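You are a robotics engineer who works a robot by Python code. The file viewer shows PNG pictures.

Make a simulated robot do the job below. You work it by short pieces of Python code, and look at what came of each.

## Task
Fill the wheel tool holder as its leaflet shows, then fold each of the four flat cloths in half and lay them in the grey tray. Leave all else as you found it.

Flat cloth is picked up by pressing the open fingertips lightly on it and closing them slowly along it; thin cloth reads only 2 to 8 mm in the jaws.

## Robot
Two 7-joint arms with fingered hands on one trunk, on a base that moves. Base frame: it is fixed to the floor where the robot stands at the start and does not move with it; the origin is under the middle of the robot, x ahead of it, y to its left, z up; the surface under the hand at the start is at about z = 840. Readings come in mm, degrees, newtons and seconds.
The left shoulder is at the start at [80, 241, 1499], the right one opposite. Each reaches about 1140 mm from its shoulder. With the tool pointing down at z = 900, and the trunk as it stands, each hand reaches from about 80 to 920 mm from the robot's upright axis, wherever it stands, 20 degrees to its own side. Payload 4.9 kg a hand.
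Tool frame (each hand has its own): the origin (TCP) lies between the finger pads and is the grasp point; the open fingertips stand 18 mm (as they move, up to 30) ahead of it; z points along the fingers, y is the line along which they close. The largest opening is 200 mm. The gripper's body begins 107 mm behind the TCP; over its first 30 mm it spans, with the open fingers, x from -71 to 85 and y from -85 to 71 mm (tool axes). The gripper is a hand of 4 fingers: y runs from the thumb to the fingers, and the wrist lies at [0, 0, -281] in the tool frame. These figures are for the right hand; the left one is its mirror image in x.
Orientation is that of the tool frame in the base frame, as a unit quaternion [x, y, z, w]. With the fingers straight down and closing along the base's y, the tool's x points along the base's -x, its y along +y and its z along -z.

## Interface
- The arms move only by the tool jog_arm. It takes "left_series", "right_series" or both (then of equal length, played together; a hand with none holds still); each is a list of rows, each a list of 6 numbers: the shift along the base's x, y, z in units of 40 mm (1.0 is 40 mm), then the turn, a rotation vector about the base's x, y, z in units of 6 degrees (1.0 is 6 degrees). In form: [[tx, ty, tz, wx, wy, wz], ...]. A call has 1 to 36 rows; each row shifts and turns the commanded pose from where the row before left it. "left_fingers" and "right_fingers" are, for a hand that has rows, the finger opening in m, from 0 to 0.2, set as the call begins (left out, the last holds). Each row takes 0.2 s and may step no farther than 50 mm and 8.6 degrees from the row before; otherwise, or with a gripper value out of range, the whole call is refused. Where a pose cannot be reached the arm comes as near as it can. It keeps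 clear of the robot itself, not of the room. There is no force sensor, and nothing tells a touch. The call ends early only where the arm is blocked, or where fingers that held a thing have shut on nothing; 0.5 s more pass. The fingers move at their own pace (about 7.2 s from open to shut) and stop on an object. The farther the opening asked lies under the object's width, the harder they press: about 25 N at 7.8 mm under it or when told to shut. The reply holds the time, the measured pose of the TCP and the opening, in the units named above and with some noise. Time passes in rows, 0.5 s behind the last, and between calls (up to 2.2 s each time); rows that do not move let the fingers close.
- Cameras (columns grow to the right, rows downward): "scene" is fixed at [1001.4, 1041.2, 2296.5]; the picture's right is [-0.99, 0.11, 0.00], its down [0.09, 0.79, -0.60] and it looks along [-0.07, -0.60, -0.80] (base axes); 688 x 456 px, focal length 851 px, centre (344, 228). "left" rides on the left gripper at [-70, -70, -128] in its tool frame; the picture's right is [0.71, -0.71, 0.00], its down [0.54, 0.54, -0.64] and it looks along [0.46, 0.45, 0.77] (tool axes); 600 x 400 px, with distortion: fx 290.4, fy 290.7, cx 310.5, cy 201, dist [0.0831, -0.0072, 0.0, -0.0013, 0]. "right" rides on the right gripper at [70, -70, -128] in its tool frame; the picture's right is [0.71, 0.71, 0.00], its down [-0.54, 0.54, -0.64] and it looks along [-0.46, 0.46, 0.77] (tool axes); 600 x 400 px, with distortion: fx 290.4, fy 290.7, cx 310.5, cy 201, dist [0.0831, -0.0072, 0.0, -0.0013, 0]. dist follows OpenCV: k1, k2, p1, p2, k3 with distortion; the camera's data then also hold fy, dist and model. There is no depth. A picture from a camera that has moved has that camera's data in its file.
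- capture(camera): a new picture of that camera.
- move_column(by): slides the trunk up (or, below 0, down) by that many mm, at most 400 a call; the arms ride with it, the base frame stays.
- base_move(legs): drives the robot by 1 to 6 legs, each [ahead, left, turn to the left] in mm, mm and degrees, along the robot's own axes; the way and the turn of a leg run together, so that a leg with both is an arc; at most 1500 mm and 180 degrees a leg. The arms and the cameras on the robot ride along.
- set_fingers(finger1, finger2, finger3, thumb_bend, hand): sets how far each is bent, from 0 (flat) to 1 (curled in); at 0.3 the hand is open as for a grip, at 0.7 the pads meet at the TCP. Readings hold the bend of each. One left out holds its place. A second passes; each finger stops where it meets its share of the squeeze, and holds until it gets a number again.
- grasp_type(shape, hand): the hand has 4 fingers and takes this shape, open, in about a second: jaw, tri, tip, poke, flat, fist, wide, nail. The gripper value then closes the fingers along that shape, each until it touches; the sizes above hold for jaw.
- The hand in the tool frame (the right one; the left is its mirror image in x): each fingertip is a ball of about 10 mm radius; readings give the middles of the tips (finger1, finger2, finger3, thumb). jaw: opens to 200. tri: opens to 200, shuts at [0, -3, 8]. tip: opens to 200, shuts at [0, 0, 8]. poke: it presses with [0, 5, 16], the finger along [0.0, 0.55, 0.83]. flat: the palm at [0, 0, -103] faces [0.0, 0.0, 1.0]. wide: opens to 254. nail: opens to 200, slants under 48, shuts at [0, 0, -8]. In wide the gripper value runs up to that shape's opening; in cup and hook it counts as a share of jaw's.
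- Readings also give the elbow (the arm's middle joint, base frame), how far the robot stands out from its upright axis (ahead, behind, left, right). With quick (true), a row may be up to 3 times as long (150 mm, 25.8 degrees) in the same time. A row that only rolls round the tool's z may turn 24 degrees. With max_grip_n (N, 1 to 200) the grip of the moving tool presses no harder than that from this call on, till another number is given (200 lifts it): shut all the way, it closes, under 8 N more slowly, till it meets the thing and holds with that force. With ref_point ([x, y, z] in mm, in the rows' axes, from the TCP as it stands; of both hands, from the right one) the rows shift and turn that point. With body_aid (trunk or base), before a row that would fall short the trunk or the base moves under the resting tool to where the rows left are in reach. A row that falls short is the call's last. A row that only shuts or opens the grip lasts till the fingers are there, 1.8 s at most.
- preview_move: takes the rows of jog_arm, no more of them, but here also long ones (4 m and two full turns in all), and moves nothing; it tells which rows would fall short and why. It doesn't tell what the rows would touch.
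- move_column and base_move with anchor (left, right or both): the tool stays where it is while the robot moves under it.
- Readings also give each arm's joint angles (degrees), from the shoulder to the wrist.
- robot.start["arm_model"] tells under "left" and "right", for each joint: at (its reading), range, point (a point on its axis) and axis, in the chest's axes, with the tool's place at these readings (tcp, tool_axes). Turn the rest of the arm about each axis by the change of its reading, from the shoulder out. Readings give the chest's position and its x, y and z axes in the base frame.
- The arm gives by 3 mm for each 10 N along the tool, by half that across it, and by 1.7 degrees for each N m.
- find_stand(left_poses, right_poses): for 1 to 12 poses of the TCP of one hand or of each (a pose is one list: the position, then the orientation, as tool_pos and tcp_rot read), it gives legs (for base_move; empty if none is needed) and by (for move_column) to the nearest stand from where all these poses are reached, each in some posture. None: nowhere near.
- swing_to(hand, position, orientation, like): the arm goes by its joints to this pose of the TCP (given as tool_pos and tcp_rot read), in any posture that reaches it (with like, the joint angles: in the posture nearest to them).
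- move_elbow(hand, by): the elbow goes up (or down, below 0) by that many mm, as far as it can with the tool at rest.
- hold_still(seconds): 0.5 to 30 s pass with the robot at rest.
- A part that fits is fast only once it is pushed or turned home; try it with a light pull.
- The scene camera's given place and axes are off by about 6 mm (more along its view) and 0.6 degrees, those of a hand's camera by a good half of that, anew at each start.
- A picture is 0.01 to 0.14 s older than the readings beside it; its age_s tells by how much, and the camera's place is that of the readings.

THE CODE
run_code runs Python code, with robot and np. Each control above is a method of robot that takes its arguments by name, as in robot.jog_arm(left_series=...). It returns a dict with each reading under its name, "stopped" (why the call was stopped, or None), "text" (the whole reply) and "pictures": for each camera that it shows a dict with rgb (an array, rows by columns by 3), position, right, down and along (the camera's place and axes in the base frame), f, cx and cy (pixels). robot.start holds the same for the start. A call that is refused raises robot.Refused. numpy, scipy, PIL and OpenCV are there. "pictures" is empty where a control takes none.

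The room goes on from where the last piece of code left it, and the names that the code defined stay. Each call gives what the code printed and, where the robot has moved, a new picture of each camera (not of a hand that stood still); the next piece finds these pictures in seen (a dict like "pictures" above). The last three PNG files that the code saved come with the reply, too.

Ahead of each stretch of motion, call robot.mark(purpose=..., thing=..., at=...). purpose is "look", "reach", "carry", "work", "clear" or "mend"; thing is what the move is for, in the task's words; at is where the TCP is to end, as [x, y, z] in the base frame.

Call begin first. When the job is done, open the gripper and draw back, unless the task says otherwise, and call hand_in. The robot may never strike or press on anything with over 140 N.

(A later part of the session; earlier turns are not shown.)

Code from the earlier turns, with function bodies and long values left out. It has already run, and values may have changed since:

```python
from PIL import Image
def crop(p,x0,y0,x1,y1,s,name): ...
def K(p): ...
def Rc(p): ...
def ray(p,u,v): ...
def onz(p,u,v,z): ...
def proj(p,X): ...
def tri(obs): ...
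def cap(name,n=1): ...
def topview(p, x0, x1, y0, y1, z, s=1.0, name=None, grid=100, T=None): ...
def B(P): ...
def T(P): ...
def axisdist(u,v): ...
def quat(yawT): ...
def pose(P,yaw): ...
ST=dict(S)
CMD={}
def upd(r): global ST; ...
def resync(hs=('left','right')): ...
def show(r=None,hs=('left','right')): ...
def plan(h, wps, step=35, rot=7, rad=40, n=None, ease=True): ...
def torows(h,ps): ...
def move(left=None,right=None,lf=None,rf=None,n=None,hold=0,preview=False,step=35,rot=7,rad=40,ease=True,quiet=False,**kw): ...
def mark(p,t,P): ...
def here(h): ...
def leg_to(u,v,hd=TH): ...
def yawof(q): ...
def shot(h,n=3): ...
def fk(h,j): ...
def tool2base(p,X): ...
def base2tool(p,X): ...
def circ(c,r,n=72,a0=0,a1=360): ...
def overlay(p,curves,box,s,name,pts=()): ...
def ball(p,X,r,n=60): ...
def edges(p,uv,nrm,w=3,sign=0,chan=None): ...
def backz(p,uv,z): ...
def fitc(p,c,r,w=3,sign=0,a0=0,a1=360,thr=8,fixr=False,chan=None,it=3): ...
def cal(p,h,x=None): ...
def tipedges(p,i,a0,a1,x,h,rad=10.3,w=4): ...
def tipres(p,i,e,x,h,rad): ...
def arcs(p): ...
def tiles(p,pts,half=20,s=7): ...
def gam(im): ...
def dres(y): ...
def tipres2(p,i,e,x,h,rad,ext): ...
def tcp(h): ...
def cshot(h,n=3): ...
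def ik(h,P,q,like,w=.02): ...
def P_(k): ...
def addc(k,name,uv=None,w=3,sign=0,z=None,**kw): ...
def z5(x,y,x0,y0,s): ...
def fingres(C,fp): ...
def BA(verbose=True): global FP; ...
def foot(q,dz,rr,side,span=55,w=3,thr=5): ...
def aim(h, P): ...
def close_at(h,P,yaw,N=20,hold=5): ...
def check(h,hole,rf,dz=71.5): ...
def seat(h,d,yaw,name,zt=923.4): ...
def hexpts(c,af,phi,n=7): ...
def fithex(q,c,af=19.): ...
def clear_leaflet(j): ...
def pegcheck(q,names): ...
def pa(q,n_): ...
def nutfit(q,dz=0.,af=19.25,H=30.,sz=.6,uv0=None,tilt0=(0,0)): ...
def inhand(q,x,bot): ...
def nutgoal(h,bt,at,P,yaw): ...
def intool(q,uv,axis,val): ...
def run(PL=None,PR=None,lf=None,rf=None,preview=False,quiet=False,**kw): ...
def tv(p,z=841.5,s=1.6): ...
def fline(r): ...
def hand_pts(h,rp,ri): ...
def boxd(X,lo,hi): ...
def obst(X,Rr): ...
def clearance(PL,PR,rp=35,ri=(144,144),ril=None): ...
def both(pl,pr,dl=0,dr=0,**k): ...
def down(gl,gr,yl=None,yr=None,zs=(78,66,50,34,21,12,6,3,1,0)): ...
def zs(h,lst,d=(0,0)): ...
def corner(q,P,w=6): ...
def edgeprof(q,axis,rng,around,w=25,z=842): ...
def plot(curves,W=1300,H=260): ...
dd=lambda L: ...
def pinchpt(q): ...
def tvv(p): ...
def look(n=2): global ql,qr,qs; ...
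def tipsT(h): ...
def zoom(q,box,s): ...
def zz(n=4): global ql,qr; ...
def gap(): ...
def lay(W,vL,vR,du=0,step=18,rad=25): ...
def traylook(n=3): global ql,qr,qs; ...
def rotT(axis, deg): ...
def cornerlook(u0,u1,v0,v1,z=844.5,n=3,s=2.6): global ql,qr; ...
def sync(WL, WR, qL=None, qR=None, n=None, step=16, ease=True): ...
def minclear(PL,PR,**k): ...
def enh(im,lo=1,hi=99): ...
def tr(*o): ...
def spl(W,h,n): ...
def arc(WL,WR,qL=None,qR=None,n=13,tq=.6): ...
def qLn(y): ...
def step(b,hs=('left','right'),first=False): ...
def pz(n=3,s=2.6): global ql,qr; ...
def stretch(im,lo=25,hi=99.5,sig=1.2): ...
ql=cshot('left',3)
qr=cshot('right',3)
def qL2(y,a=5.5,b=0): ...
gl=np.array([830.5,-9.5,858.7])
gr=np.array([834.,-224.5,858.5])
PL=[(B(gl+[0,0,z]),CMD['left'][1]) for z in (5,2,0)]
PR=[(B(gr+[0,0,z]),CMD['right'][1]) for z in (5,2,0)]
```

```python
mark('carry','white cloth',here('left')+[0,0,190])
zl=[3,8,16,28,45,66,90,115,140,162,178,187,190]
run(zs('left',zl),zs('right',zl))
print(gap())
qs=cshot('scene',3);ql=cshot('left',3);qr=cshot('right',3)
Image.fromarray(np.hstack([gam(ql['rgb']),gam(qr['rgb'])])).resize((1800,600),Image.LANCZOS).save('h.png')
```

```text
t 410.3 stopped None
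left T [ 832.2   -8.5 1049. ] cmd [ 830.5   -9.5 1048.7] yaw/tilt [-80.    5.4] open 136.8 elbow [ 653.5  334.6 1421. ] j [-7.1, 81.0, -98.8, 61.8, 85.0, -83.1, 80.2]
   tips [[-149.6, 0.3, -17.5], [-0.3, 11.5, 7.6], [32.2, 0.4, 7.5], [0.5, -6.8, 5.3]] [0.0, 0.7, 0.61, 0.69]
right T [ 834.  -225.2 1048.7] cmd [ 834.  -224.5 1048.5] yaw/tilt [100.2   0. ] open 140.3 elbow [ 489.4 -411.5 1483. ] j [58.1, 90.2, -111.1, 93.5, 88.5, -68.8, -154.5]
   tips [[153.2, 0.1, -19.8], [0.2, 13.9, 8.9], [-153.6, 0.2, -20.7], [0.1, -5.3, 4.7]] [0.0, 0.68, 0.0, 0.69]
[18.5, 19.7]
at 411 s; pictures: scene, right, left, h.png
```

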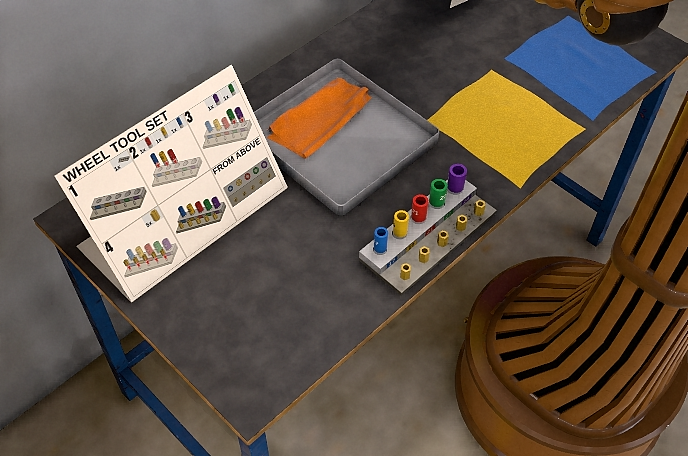

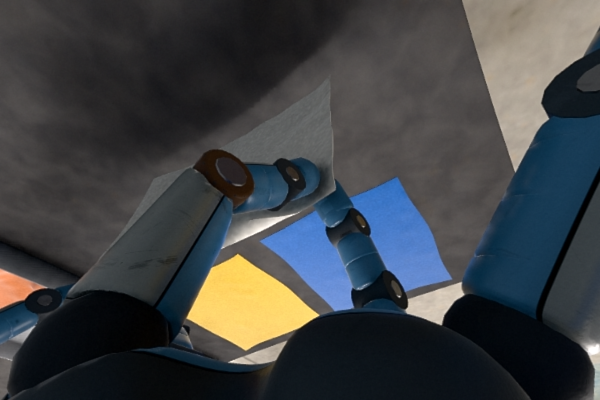

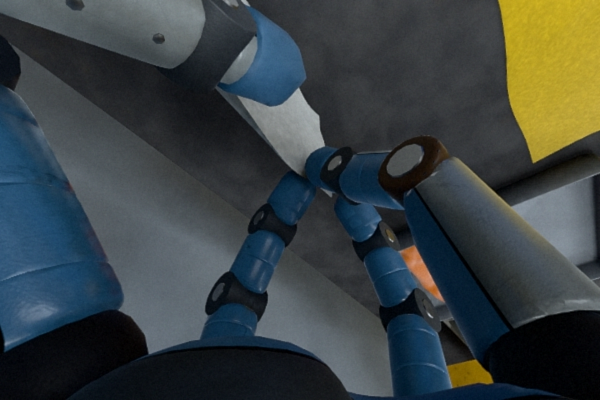

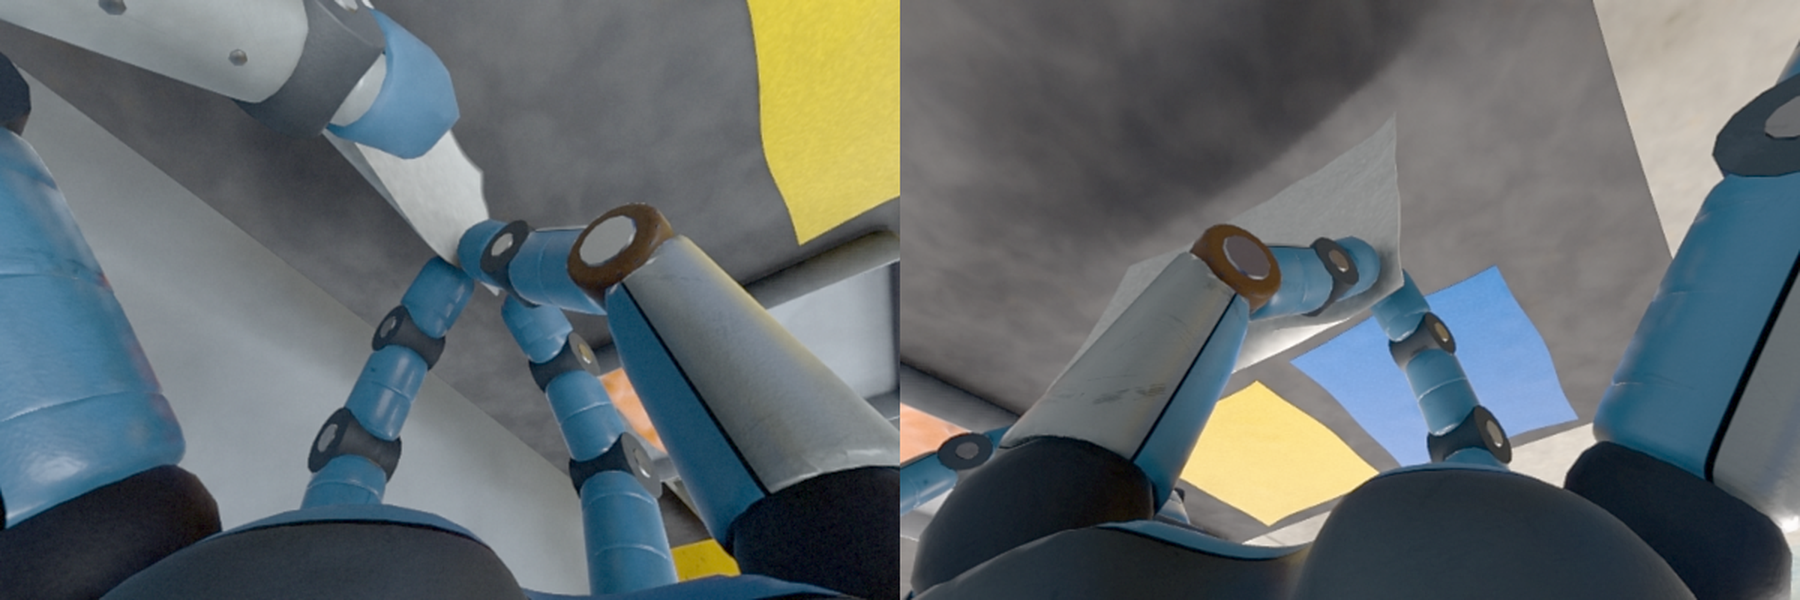

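```python
Image.fromarray(np.hstack([zoom(qs,(430,0,500,40),8)[:320],zoom(qr,(120,60,360,220),2)[:320]])).save('z.png')
tr((qs,449.3,8.3),(qr,152,178))
def onu(q,x,y,u):
    o=T(np.array(q['position']));r=T(np.array(q['position'])+ray(q,x,y))-o
    return np.round(o+r*(u-o[0])/r[0],1)
print(onu(qr,152,178,834),onu(qr,330.5,76,832),onu(qr,330.5,76,836),pinchpt(ql),pinchpt(qr))
pl=[([760,190,1066],None),([625,500,1066],None),([604,586,1040],None)];pr=[(np.array(p)+[3,-215,0],None) for p,_ in pl]
PL,PR=both(pl,pr,step=32,rad=90);print(len(PL),minclear(PL,PR,ril=(33,150)));run(PL,PR,preview=True)
```

```text
[853.4  -1.2 881.5] [[-0.5, -0.2], [1.3, 0.3]]
[834.   92.2 783.1] [ 832.  -248.4  883.6] [ 836.  -250.1  897.6] [ 833.1   -8.  1042.6] [ 830.1 -225.7 1041.7]
{'hands': (10, 0)}
23 10
every row is in reach
left fingertips at the last pose, as now bent (base frame): [[734.0, -229.0, 1043.0], [844.0, -124.0, 1033.0], [857.0, -92.0, 1035.0], [830.0, -111.0, 1034.0]]
right fingertips at the last pose, as now bent (base frame): [[564.0, -363.0, 1060.0], [656.0, -240.0, 1031.0], [769.0, -135.0, 1061.0], [670.0, -253.0, 1035.0]]
at 412 s; pictures: scene, z.png
```

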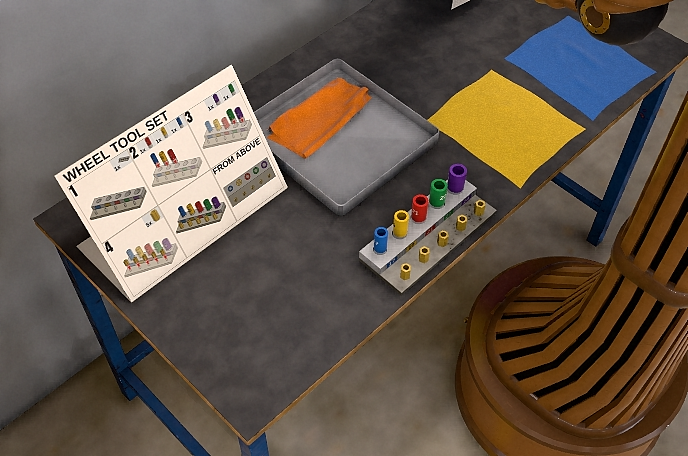

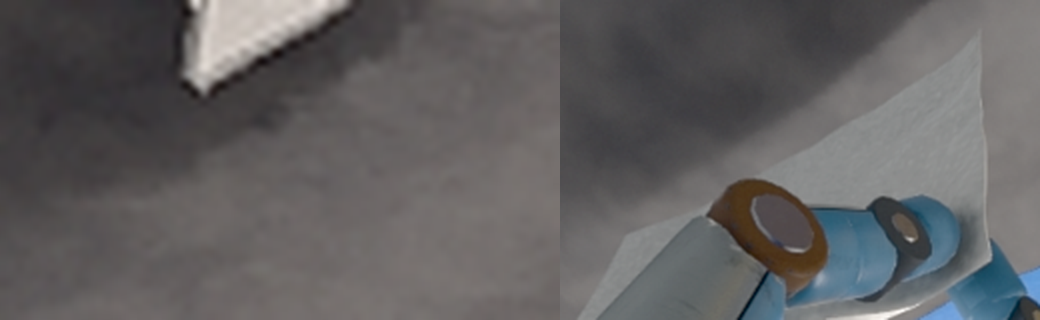

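```python
pl=[([770,170,1070],None),([630,520,1070],None),([602,586,1062],None),([598,586,1026],None)];pr=[(np.array(p)+[4,-216,0],None) for p,_ in pl]
PL,PR=both(pl,pr,step=30,rad=90);print(len(PL),minclear(PL,PR,ril=(33,150)))
print([np.round(T(p[0])).tolist() for p in PL[-8:]])
mark('carry','white cloth',pl[-1][0])
run(PL,PR);print(gap())
qs=cshot('scene',3);ql=cshot('left',3);qr=cshot('right',3)
crop(qs,240,20,460,230,5,'s.png')
Image.fromarray(np.hstack([gam(ql['rgb']),gam(qr['rgb'])])).resize((1800,600),Image.LANCZOS).save('h.png')
```

```text
{'hands': (10, 24)}
25 10
[[655.0, 457.0, 1070.0], [644.0, 484.0, 1070.0], [633.0, 511.0, 1069.0], [622.0, 538.0, 1068.0], [611.0, 565.0, 1065.0], [602.0, 584.0, 1054.0], [599.0, 586.0, 1036.0], [598.0, 586.0, 1026.0]]
t 418.4 stopped None
left T [ 599.8  586.2 1026. ] cmd [ 598.  586. 1026.] yaw/tilt [-80.    5.5] open 136.8 elbow [ 368.9  853.9 1482. ] j [75.5, 90.6, -119.7, 129.6, 68.3, -72.4, 68.7]
   tips [[-149.6, 0.3, -17.5], [-0.3, 11.5, 7.6], [32.2, 0.4, 7.5], [0.5, -6.8, 5.3]] [0.0, 0.7, 0.61, 0.69]
right T [ 602.   370.1 1026.2] cmd [ 602.  370. 1026.] yaw/tilt [100.2   0.1] open 140.3 elbow [ 663.   -26.9 1420. ] j [1.8, 81.6, -107.1, 104.3, 77.0, -75.7, -84.8]
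   tips [[153.2, 0.1, -19.8], [0.2, 13.9, 8.9], [-153.6, 0.2, -20.7], [0.1, -5.3, 4.7]] [0.0, 0.68, 0.0, 0.69]
[18.5, 19.7]
at 419 s; pictures: scene, right, left, s.png, h.png
```

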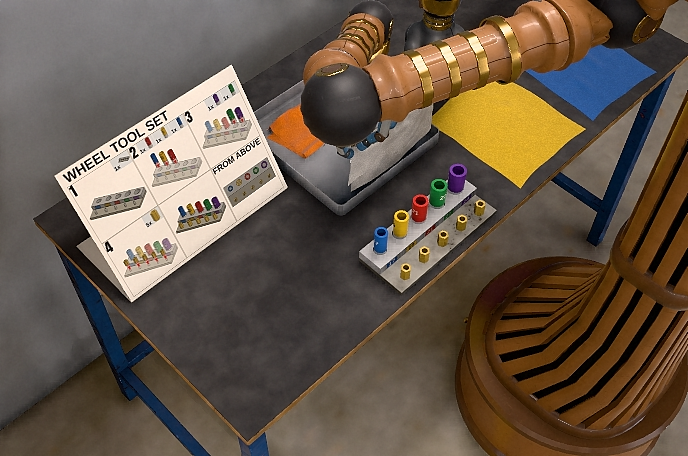

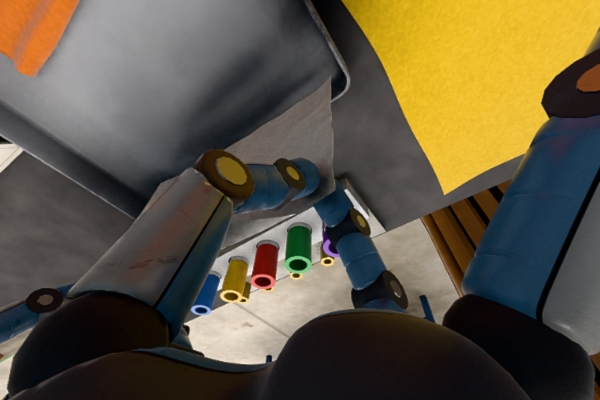

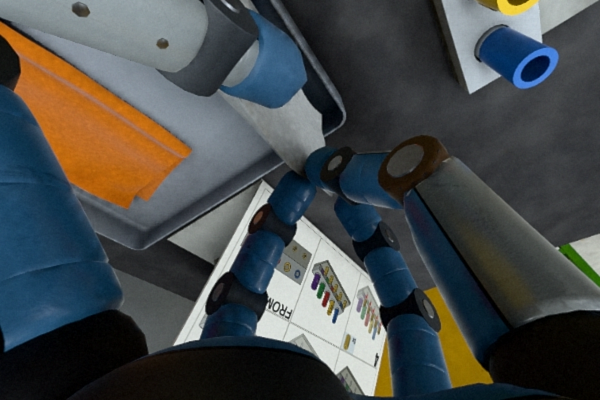

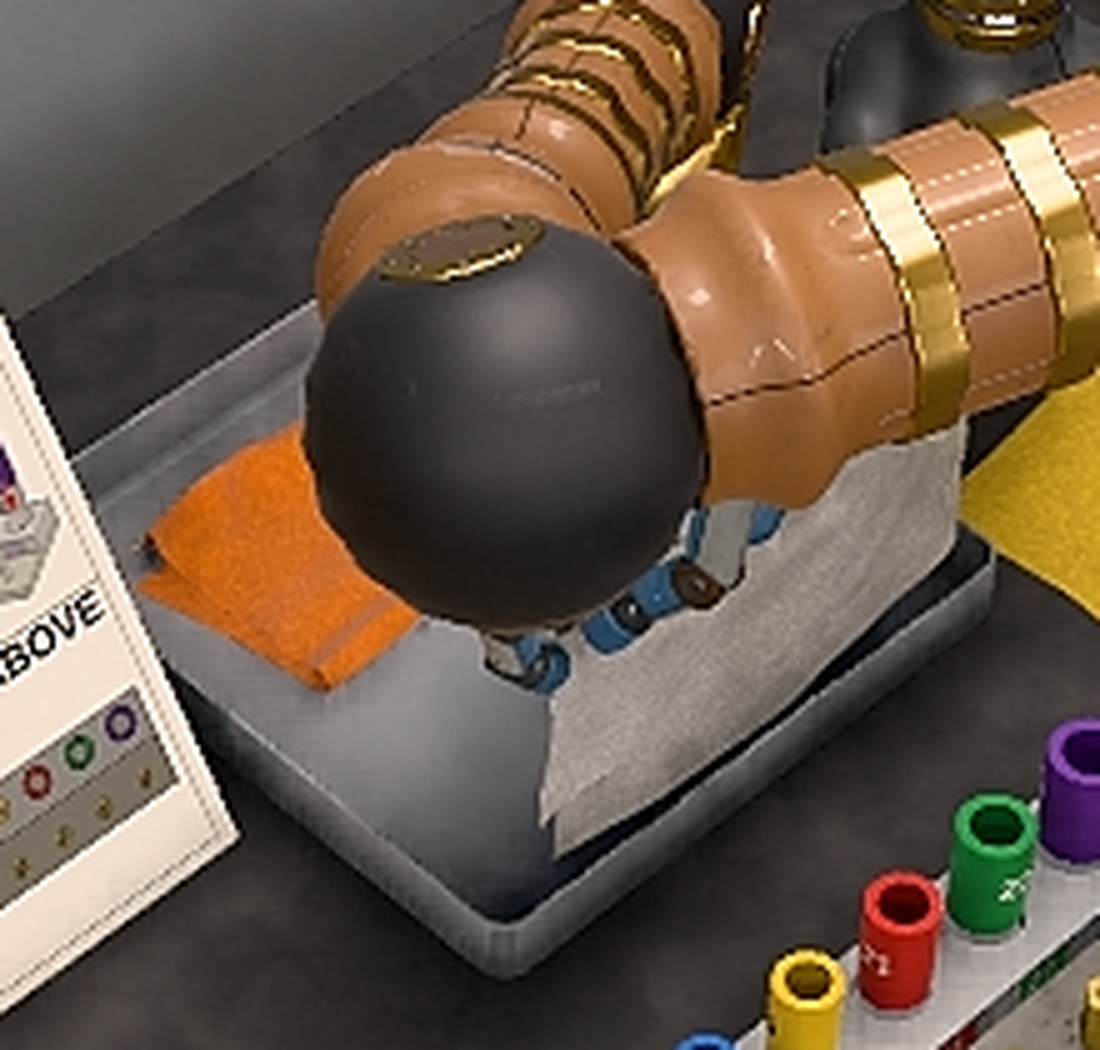

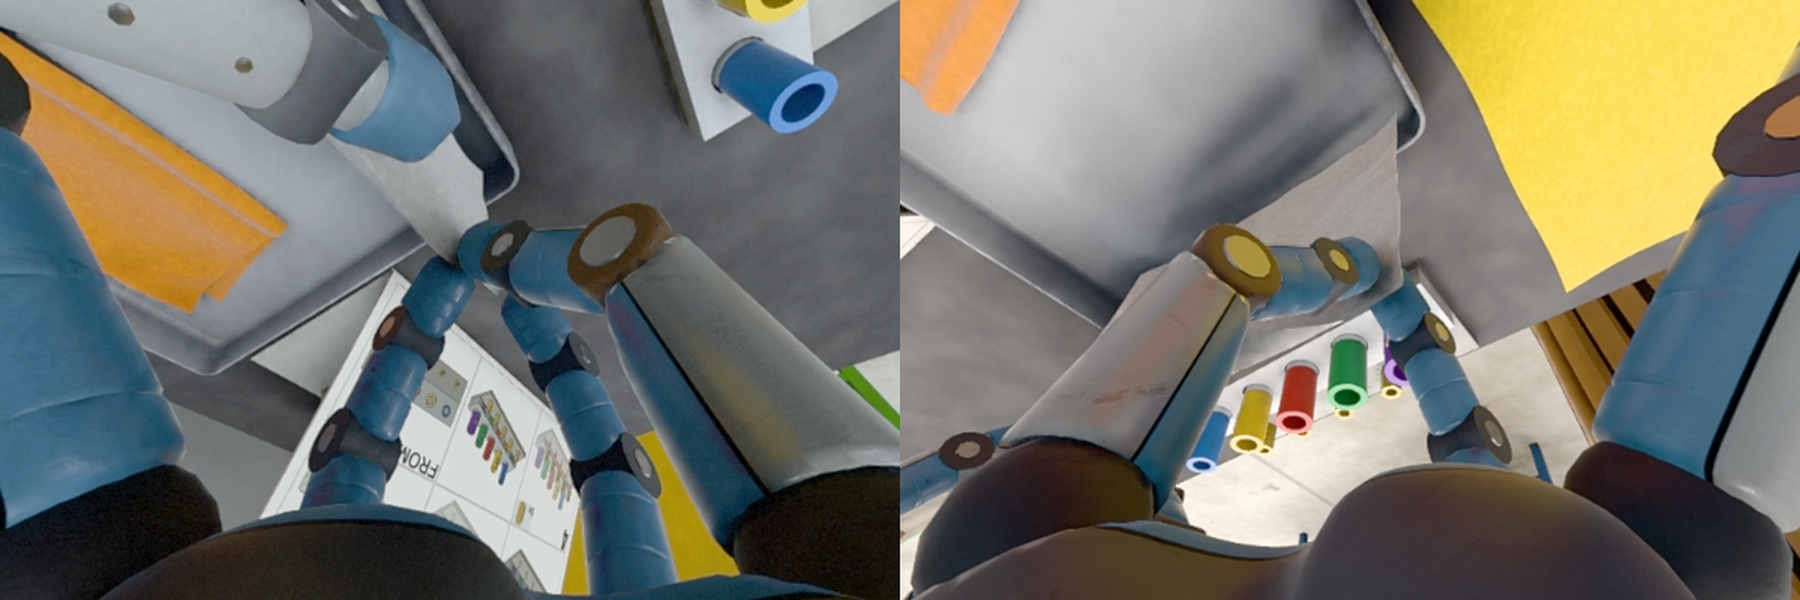

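```python
tr((qs,351,191.4),(qr,152,178))
tr((qs,348.2,185.2),(ql,321,115))
tr((qs,431,130),(qr,330.5,76))
for u in (595,600,605,610): print(u,onu(qs,348.2,185.2,u),onu(qs,431,130,u),onu(qs,390,155,u))
print(pinchpt(ql),pinchpt(qr))
qs=cshot('scene',8)
Image.fromarray(stretch(zoom(qs,(335,95,445,200),9),lo=10,sig=2)).save('s.png')
Image.fromarray(np.hstack([zoom(ql,(210,50,360,200),5),zoom(qr,(200,50,350,200),5)])).save('z.png')
```

```text
[617.2 592.  857.8] [[-2.5, -1.1], [5.4, 1.1]]
[598.1 612.9 909.5] [[-0.0, -0.0], [0.0, -0.1]]
[603.1 344.5 875.6] [[-0.3, 0.0], [0.8, 0.2]]
595 [595.  615.9 914.7] [595.  354.1 889. ] [595.  489.  910.3]
600 [600.  610.9 906.1] [600.  347.4 880.2] [600.  483.1 901.6]
605 [605.  605.8 897.5] [605.  340.6 871.4] [605.  477.3 892.9]
610 [610.  600.7 888.8] [610.  333.9 862.6] [610.  471.4 884.3]
[ 600.4  586.9 1019.7] [ 597.7  369.6 1019.6]
at 419 s; pictures: s.png, z.png
```

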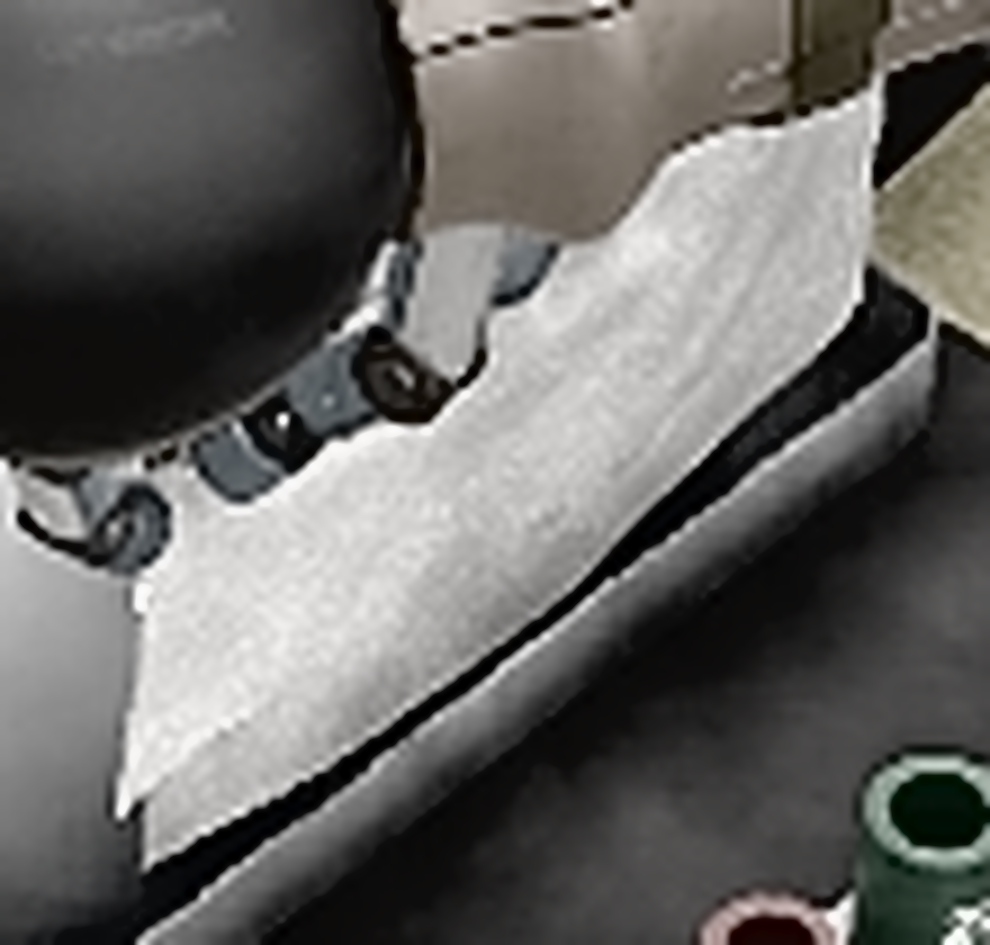

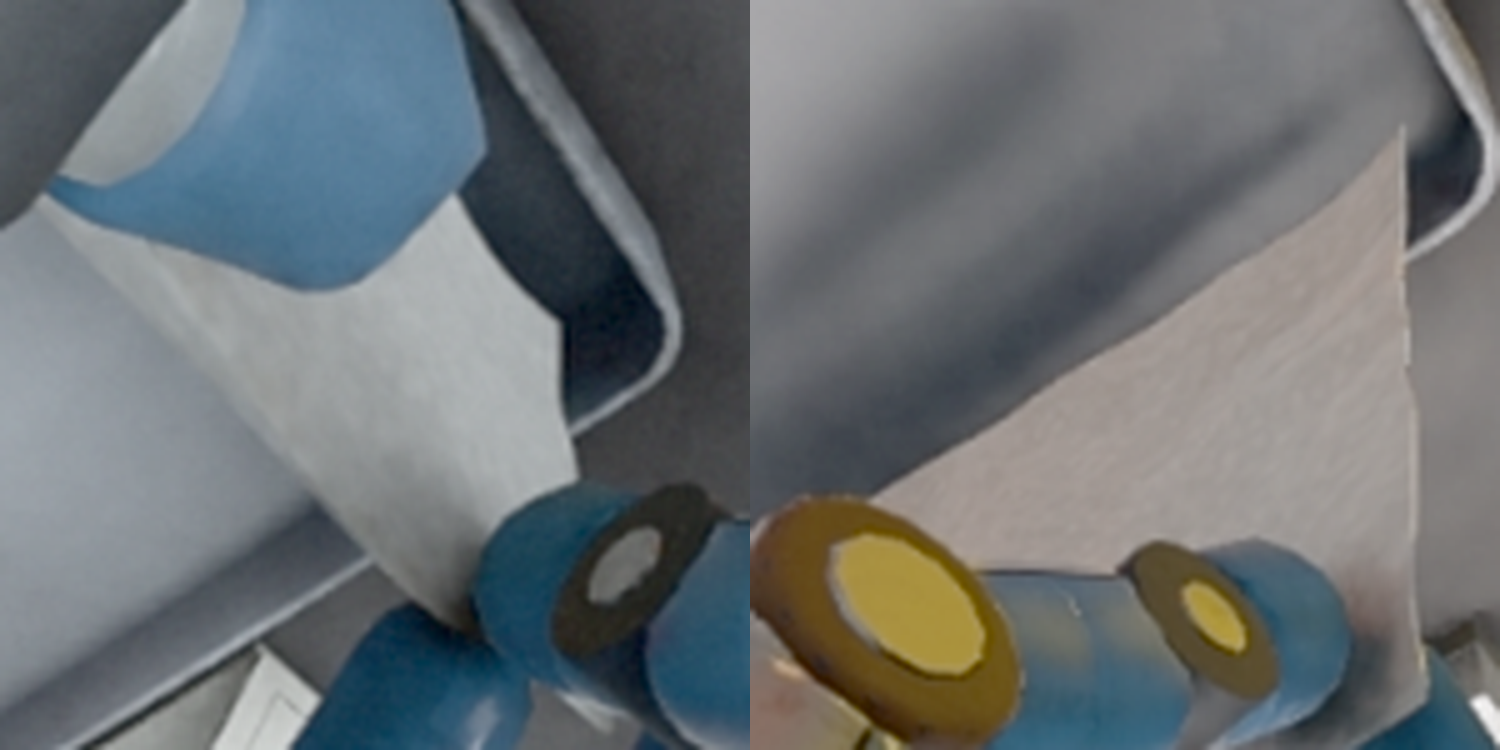

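```python
PL,PR=sync([[598,590,1015],[625,590,1006],[643,590,991]],[[610,375,998.5],[631,375,991],[646,375,979]],step=11)
print(len(PL),minclear(PL,PR,ril=(33,150)))
mark('work','white cloth',[643,590,991])
run(PL,PR,quiet=True);print(gap())
qs=cshot('scene',6);ql=cshot('left',3);qr=cshot('right',3)
Image.fromarray(zoom(qs,(315,85,445,205),8)).save('s.png')
Image.fromarray(np.hstack([zoom(ql,(190,20,430,220),3.4),zoom(qr,(130,20,370,220),3.4)])).save('z.png')
```

```text
{'hands': (2, 3)}
10 2
[18.5, 19.7]
at 421 s; pictures: scene, right, left, s.png, z.png
```

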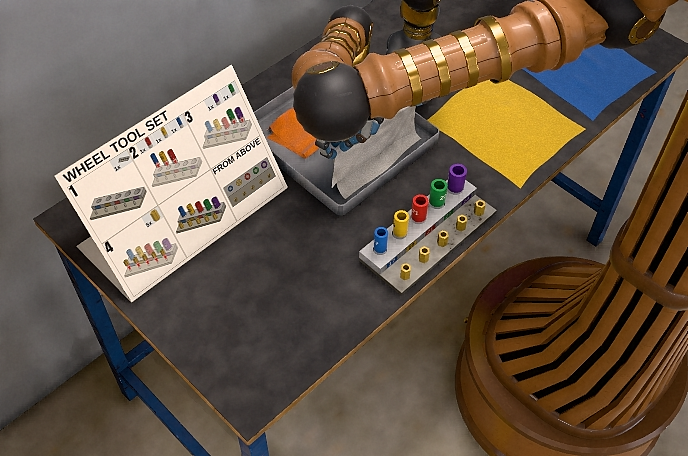

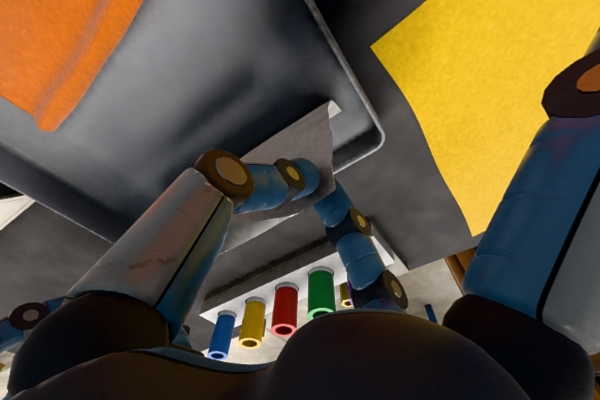

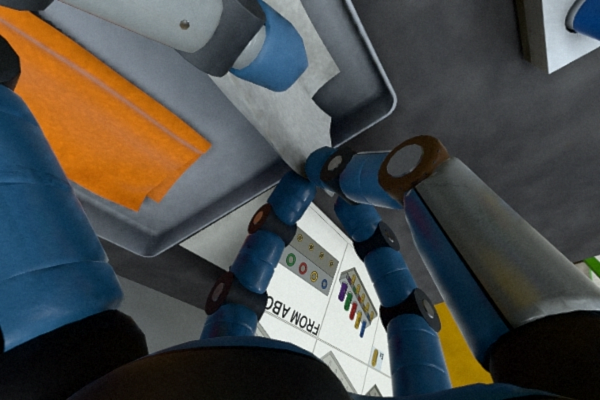

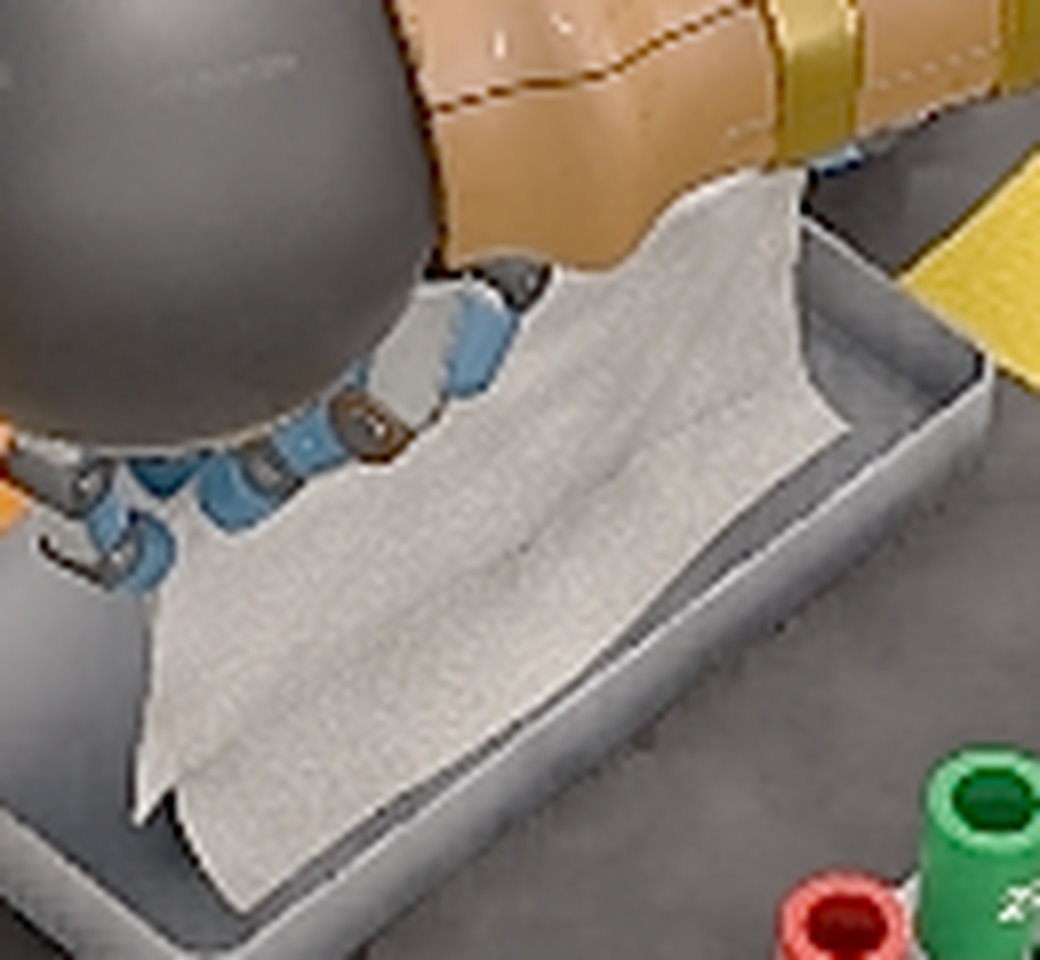

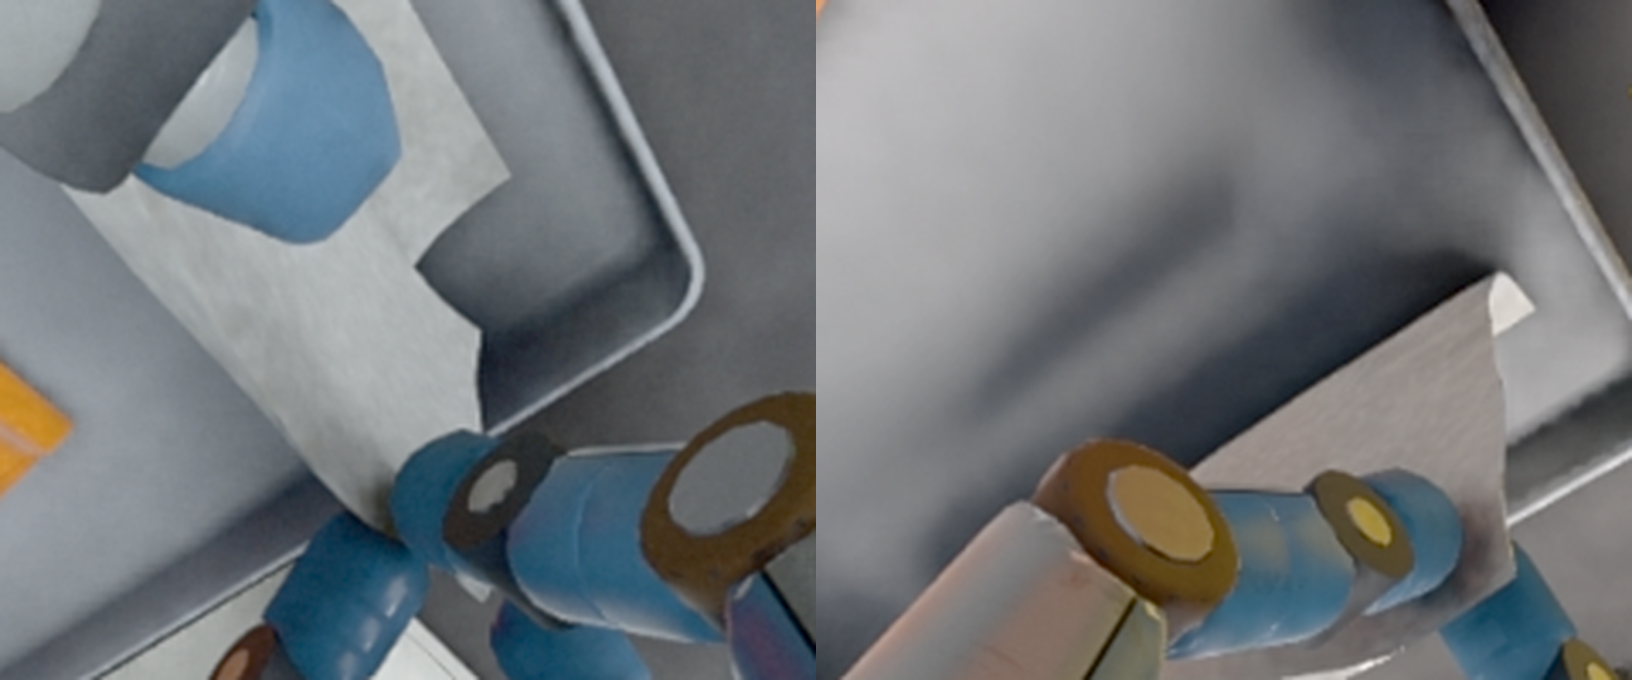

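```python
tr((qs,345.2,198.8),(ql,340,71.8))
tr((qs,421,138.7),(qr,341.3,111))
tr((qs,332.2,188.2),(ql,331.3,116.5))
for z in (845,848): print([np.round(T(onz(qs,x,y,z)),0).tolist() for x,y in [(345.2,198.8),(365,184),(385,170),(405,151),(421,138.7)]])
for u in (635,642): print(onu(qs,415.5,131,u),onu(qs,391,144.5,u),onu(qs,378,154,u),onu(qs,352,171,u))
print(pinchpt(ql),pinchpt(qr))
```

```text
[613.1 606.9 845.5] [[-0.3, -0.1], [0.4, -0.7]]
[619.  355.9 842.8] [[-0.1, 0.0], [0.3, 0.1]]
[636.4 623.  874.8] [[-0.1, -0.1], [0.2, -0.3]]
[[613.0, 606.0, 845.0], [612.0, 546.0, 845.0], [610.0, 485.0, 845.0], [617.0, 411.0, 845.0], [618.0, 357.0, 845.0]]
[[611.0, 608.0, 848.0], [610.0, 548.0, 848.0], [608.0, 487.0, 848.0], [616.0, 414.0, 848.0], [616.0, 360.0, 848.0]]
[635.  358.6 858.4] [635.  441.3 875.7] [635.  483.1 876.5] [635.  564.4 884.8]
[642.  349.7 846.4] [642.  433.1 863.9] [642.  475.2 864.7] [642.  557.2 873. ]
[645.6 590.8 984.6] [641.7 374.1 972.1]
at 421 s; pictures: none, as the robot has not moved
```

```python
PL,PR=sync([[635,587,978],[622,583,966]],[[639,372,968],[627,368,957]],qR=quat(102),step=9)
m=minclear(PL,PR,ril=(33,150));print(len(PL),m)
if m>=2:
    mark('work','white cloth',[622,583,966])
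    run(PL,PR,quiet=True);print(gap())
    qs=cshot('scene',6);ql=cshot('left',3);qr=cshot('right',3)
    Image.fromarray(zoom(qs,(315,85,445,205),8)).save('s.png')
    Image.fromarray(np.hstack([zoom(ql,(190,20,430,220),3.4),zoom(qr,(130,20,370,220),3.4)])).save('z.png')
```

```text
{'r_tray': (58, 5), 'hands': (11, 1)}
6 11
[18.5, 19.7]
at 423 s; pictures: scene, right, left, s.png, z.png
```

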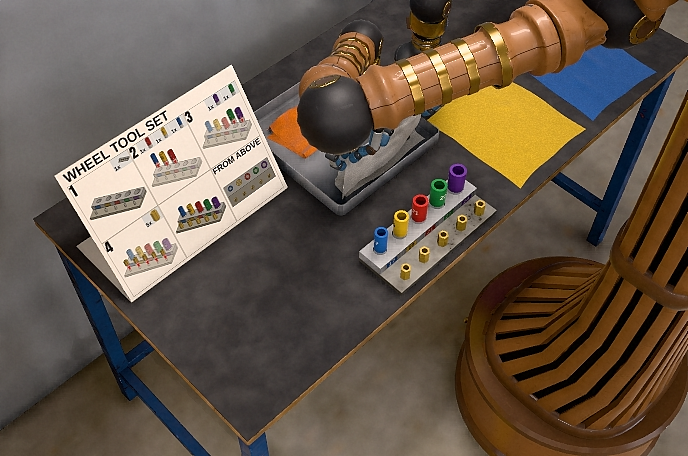

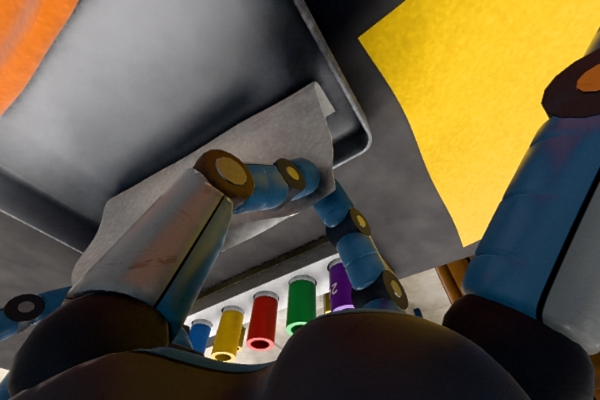

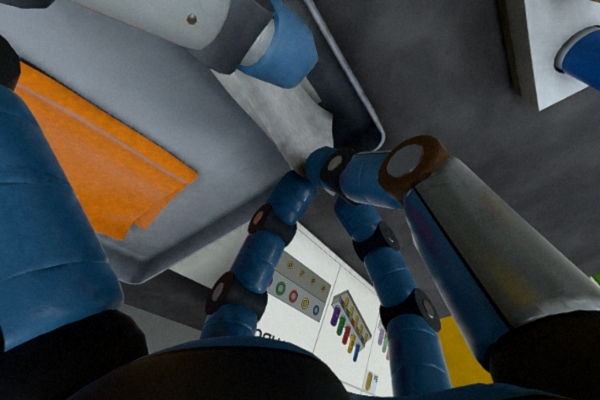

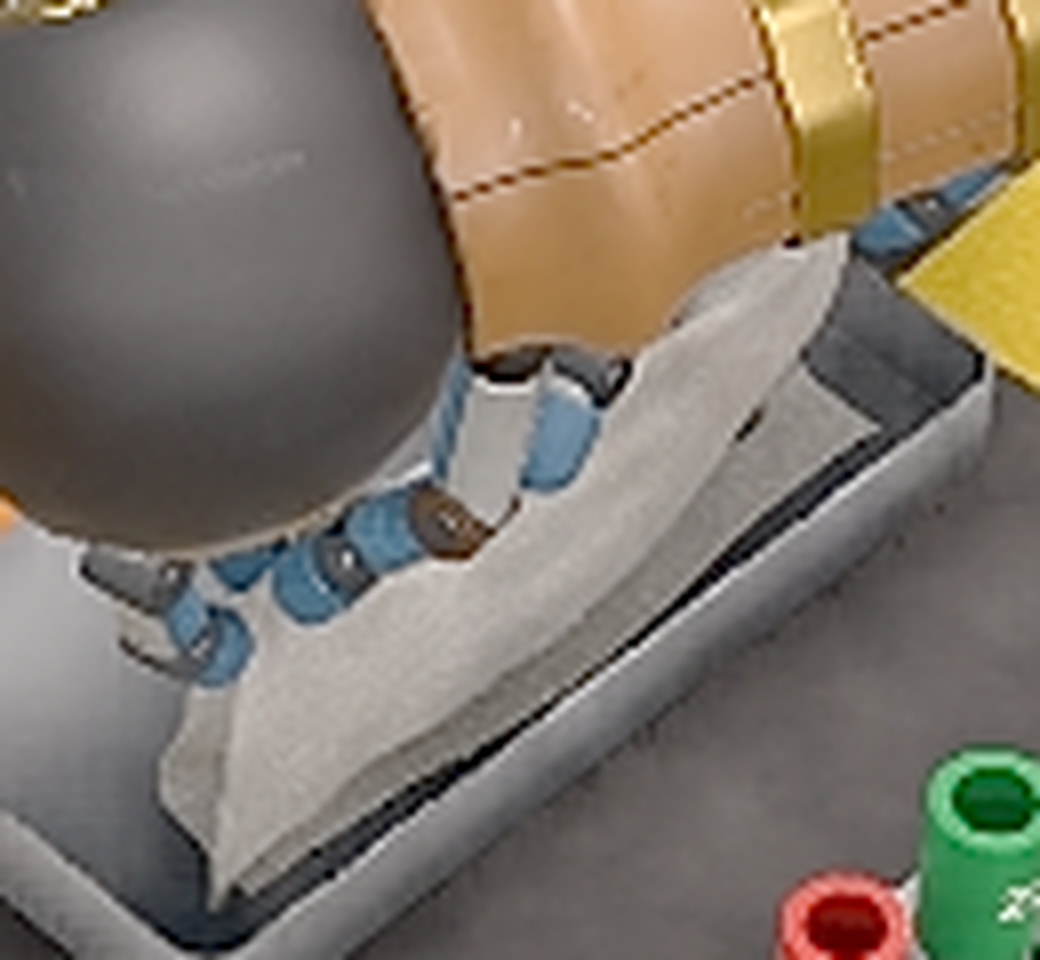

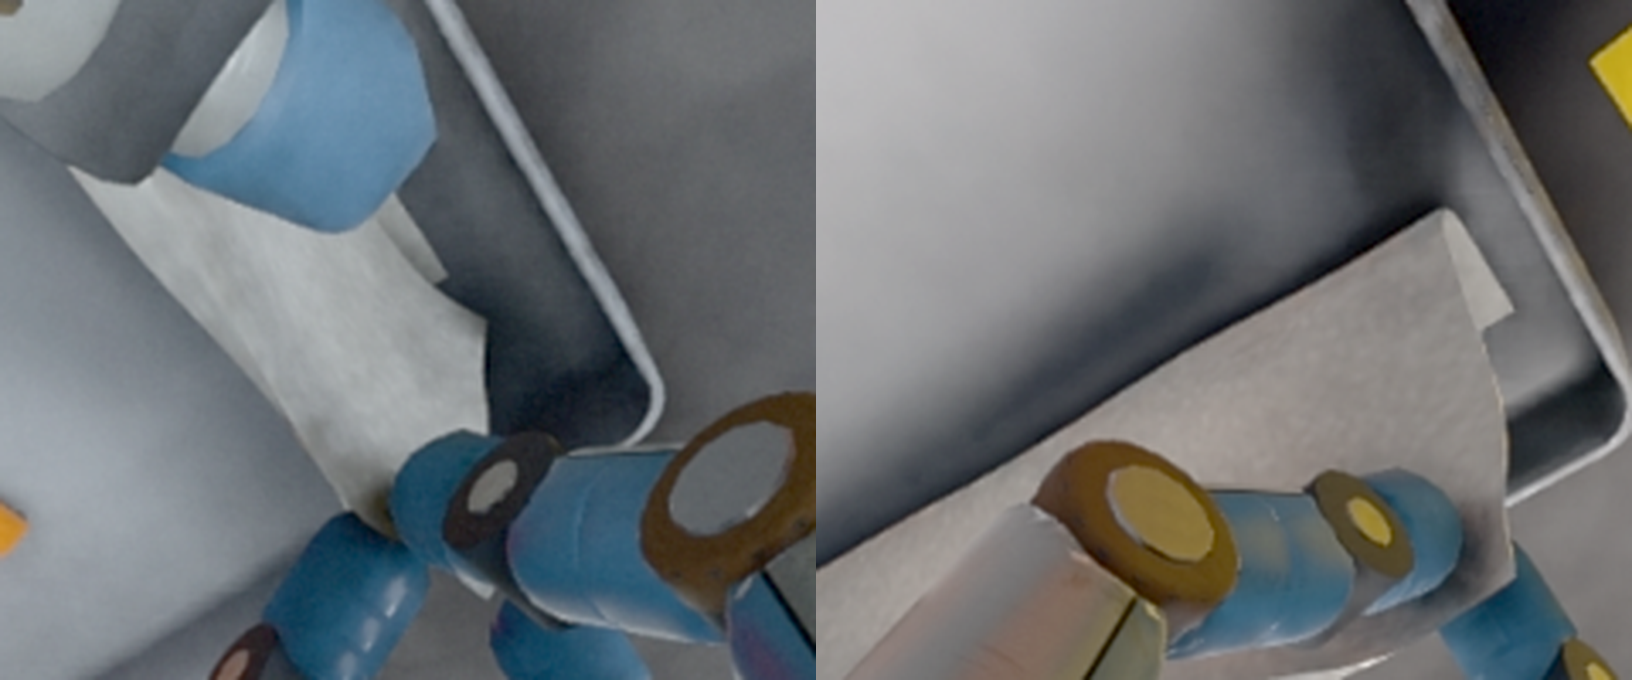

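```python
tr((qs,346,196.6),(ql,321.3,102))
tr((qs,425,138.6),(qr,335.5,111.5))
tr((qs,342,198.6),(ql,333.3,114))
for z in (848,856,865,875): print(z,[np.round(T(onz(qs,315+x/8,85+y/8,z)),0).tolist() for x,y in [(350,785),(580,615),(690,490),(735,440),(802,352),(832,295)]])
qs=cshot('scene',10)
Image.fromarray(stretch(zoom(qs,(385,105,440,160),16),lo=30,sig=3)).save('s.png')
Image.fromarray(stretch(zoom(qr,(260,60,350,200),6),lo=30,sig=2)).save('z.png')
print(pinchpt(ql),pinchpt(qr))
```

```text
[616.2 601.2 845.5] [[-0.2, -0.1], [0.4, -0.6]]
[612.5 349.9 843.8] [[-0.2, 0.0], [0.6, 0.1]]
[613.7 614.4 851.3] [[0.2, 0.1], [-0.4, 0.6]]
848 [[622.0, 556.0, 848.0], [621.0, 466.0, 848.0], [631.0, 409.0, 848.0], [636.0, 386.0, 848.0], [646.0, 347.0, 848.0], [655.0, 324.0, 848.0]]
856 [[617.0, 561.0, 856.0], [616.0, 471.0, 856.0], [627.0, 415.0, 856.0], [631.0, 392.0, 856.0], [641.0, 353.0, 856.0], [650.0, 330.0, 856.0]]
865 [[612.0, 566.0, 865.0], [611.0, 477.0, 865.0], [622.0, 421.0, 865.0], [626.0, 398.0, 865.0], [636.0, 359.0, 865.0], [645.0, 337.0, 865.0]]
875 [[606.0, 572.0, 875.0], [605.0, 484.0, 875.0], [616.0, 428.0, 875.0], [620.0, 405.0, 875.0], [630.0, 367.0, 875.0], [639.0, 344.0, 875.0]]
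[624.9 583.5 959.4] [622.6 367.7 949.5]
at 423 s; pictures: s.png, z.png
```

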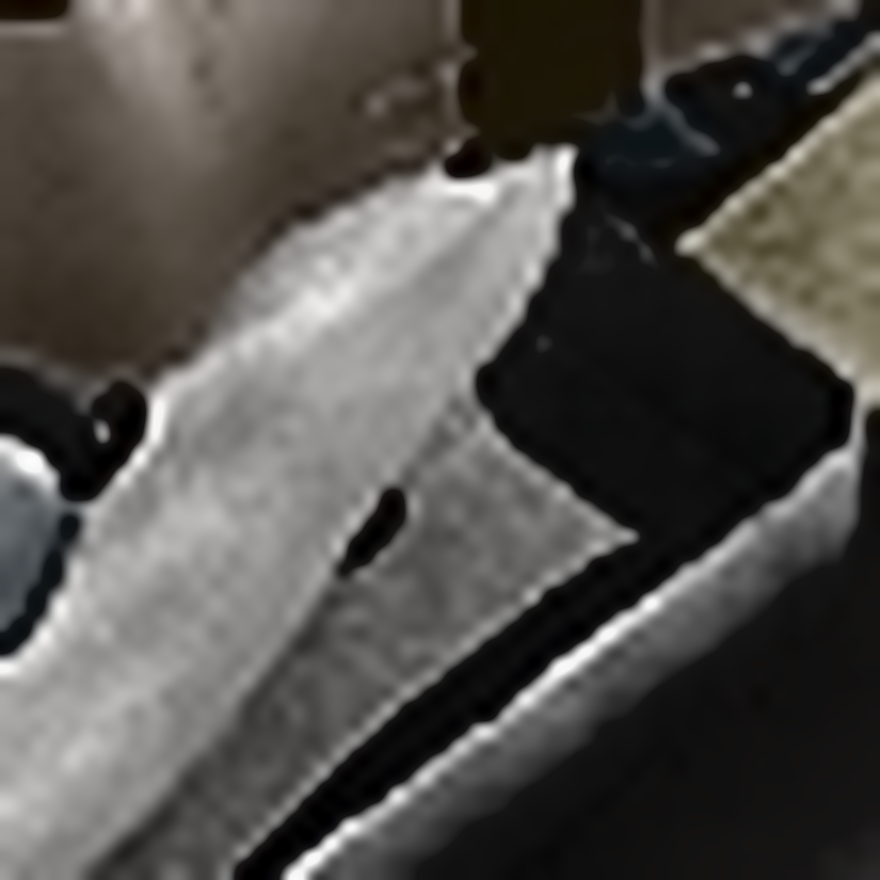

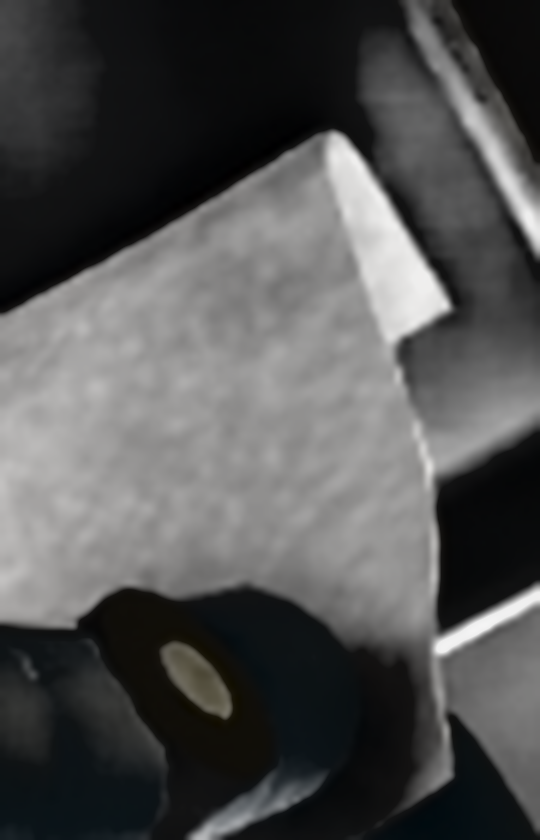

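```python
PL,PR=sync([[621,582,970]],[[622,367,972]],n=3,ease=False)
m=minclear(PL,PR,ril=(33,150));print(len(PL),m)
if m>=2:
    mark('work','white cloth',[621,582,970])
    run(PL,PR,quiet=True);print(gap())
    qs=cshot('scene',8);ql=cshot('left',3);qr=cshot('right',3)
    Image.fromarray(zoom(qs,(315,85,445,205),8)).save('s.png')
    Image.fromarray(np.hstack([zoom(ql,(190,20,430,220),3.4),zoom(qr,(130,20,370,220),3.4)])).save('z.png')
```

```text
{'hands': (14, 0)}
3 14
[18.5, 19.7]
at 424 s; pictures: scene, right, left, s.png, z.png
```

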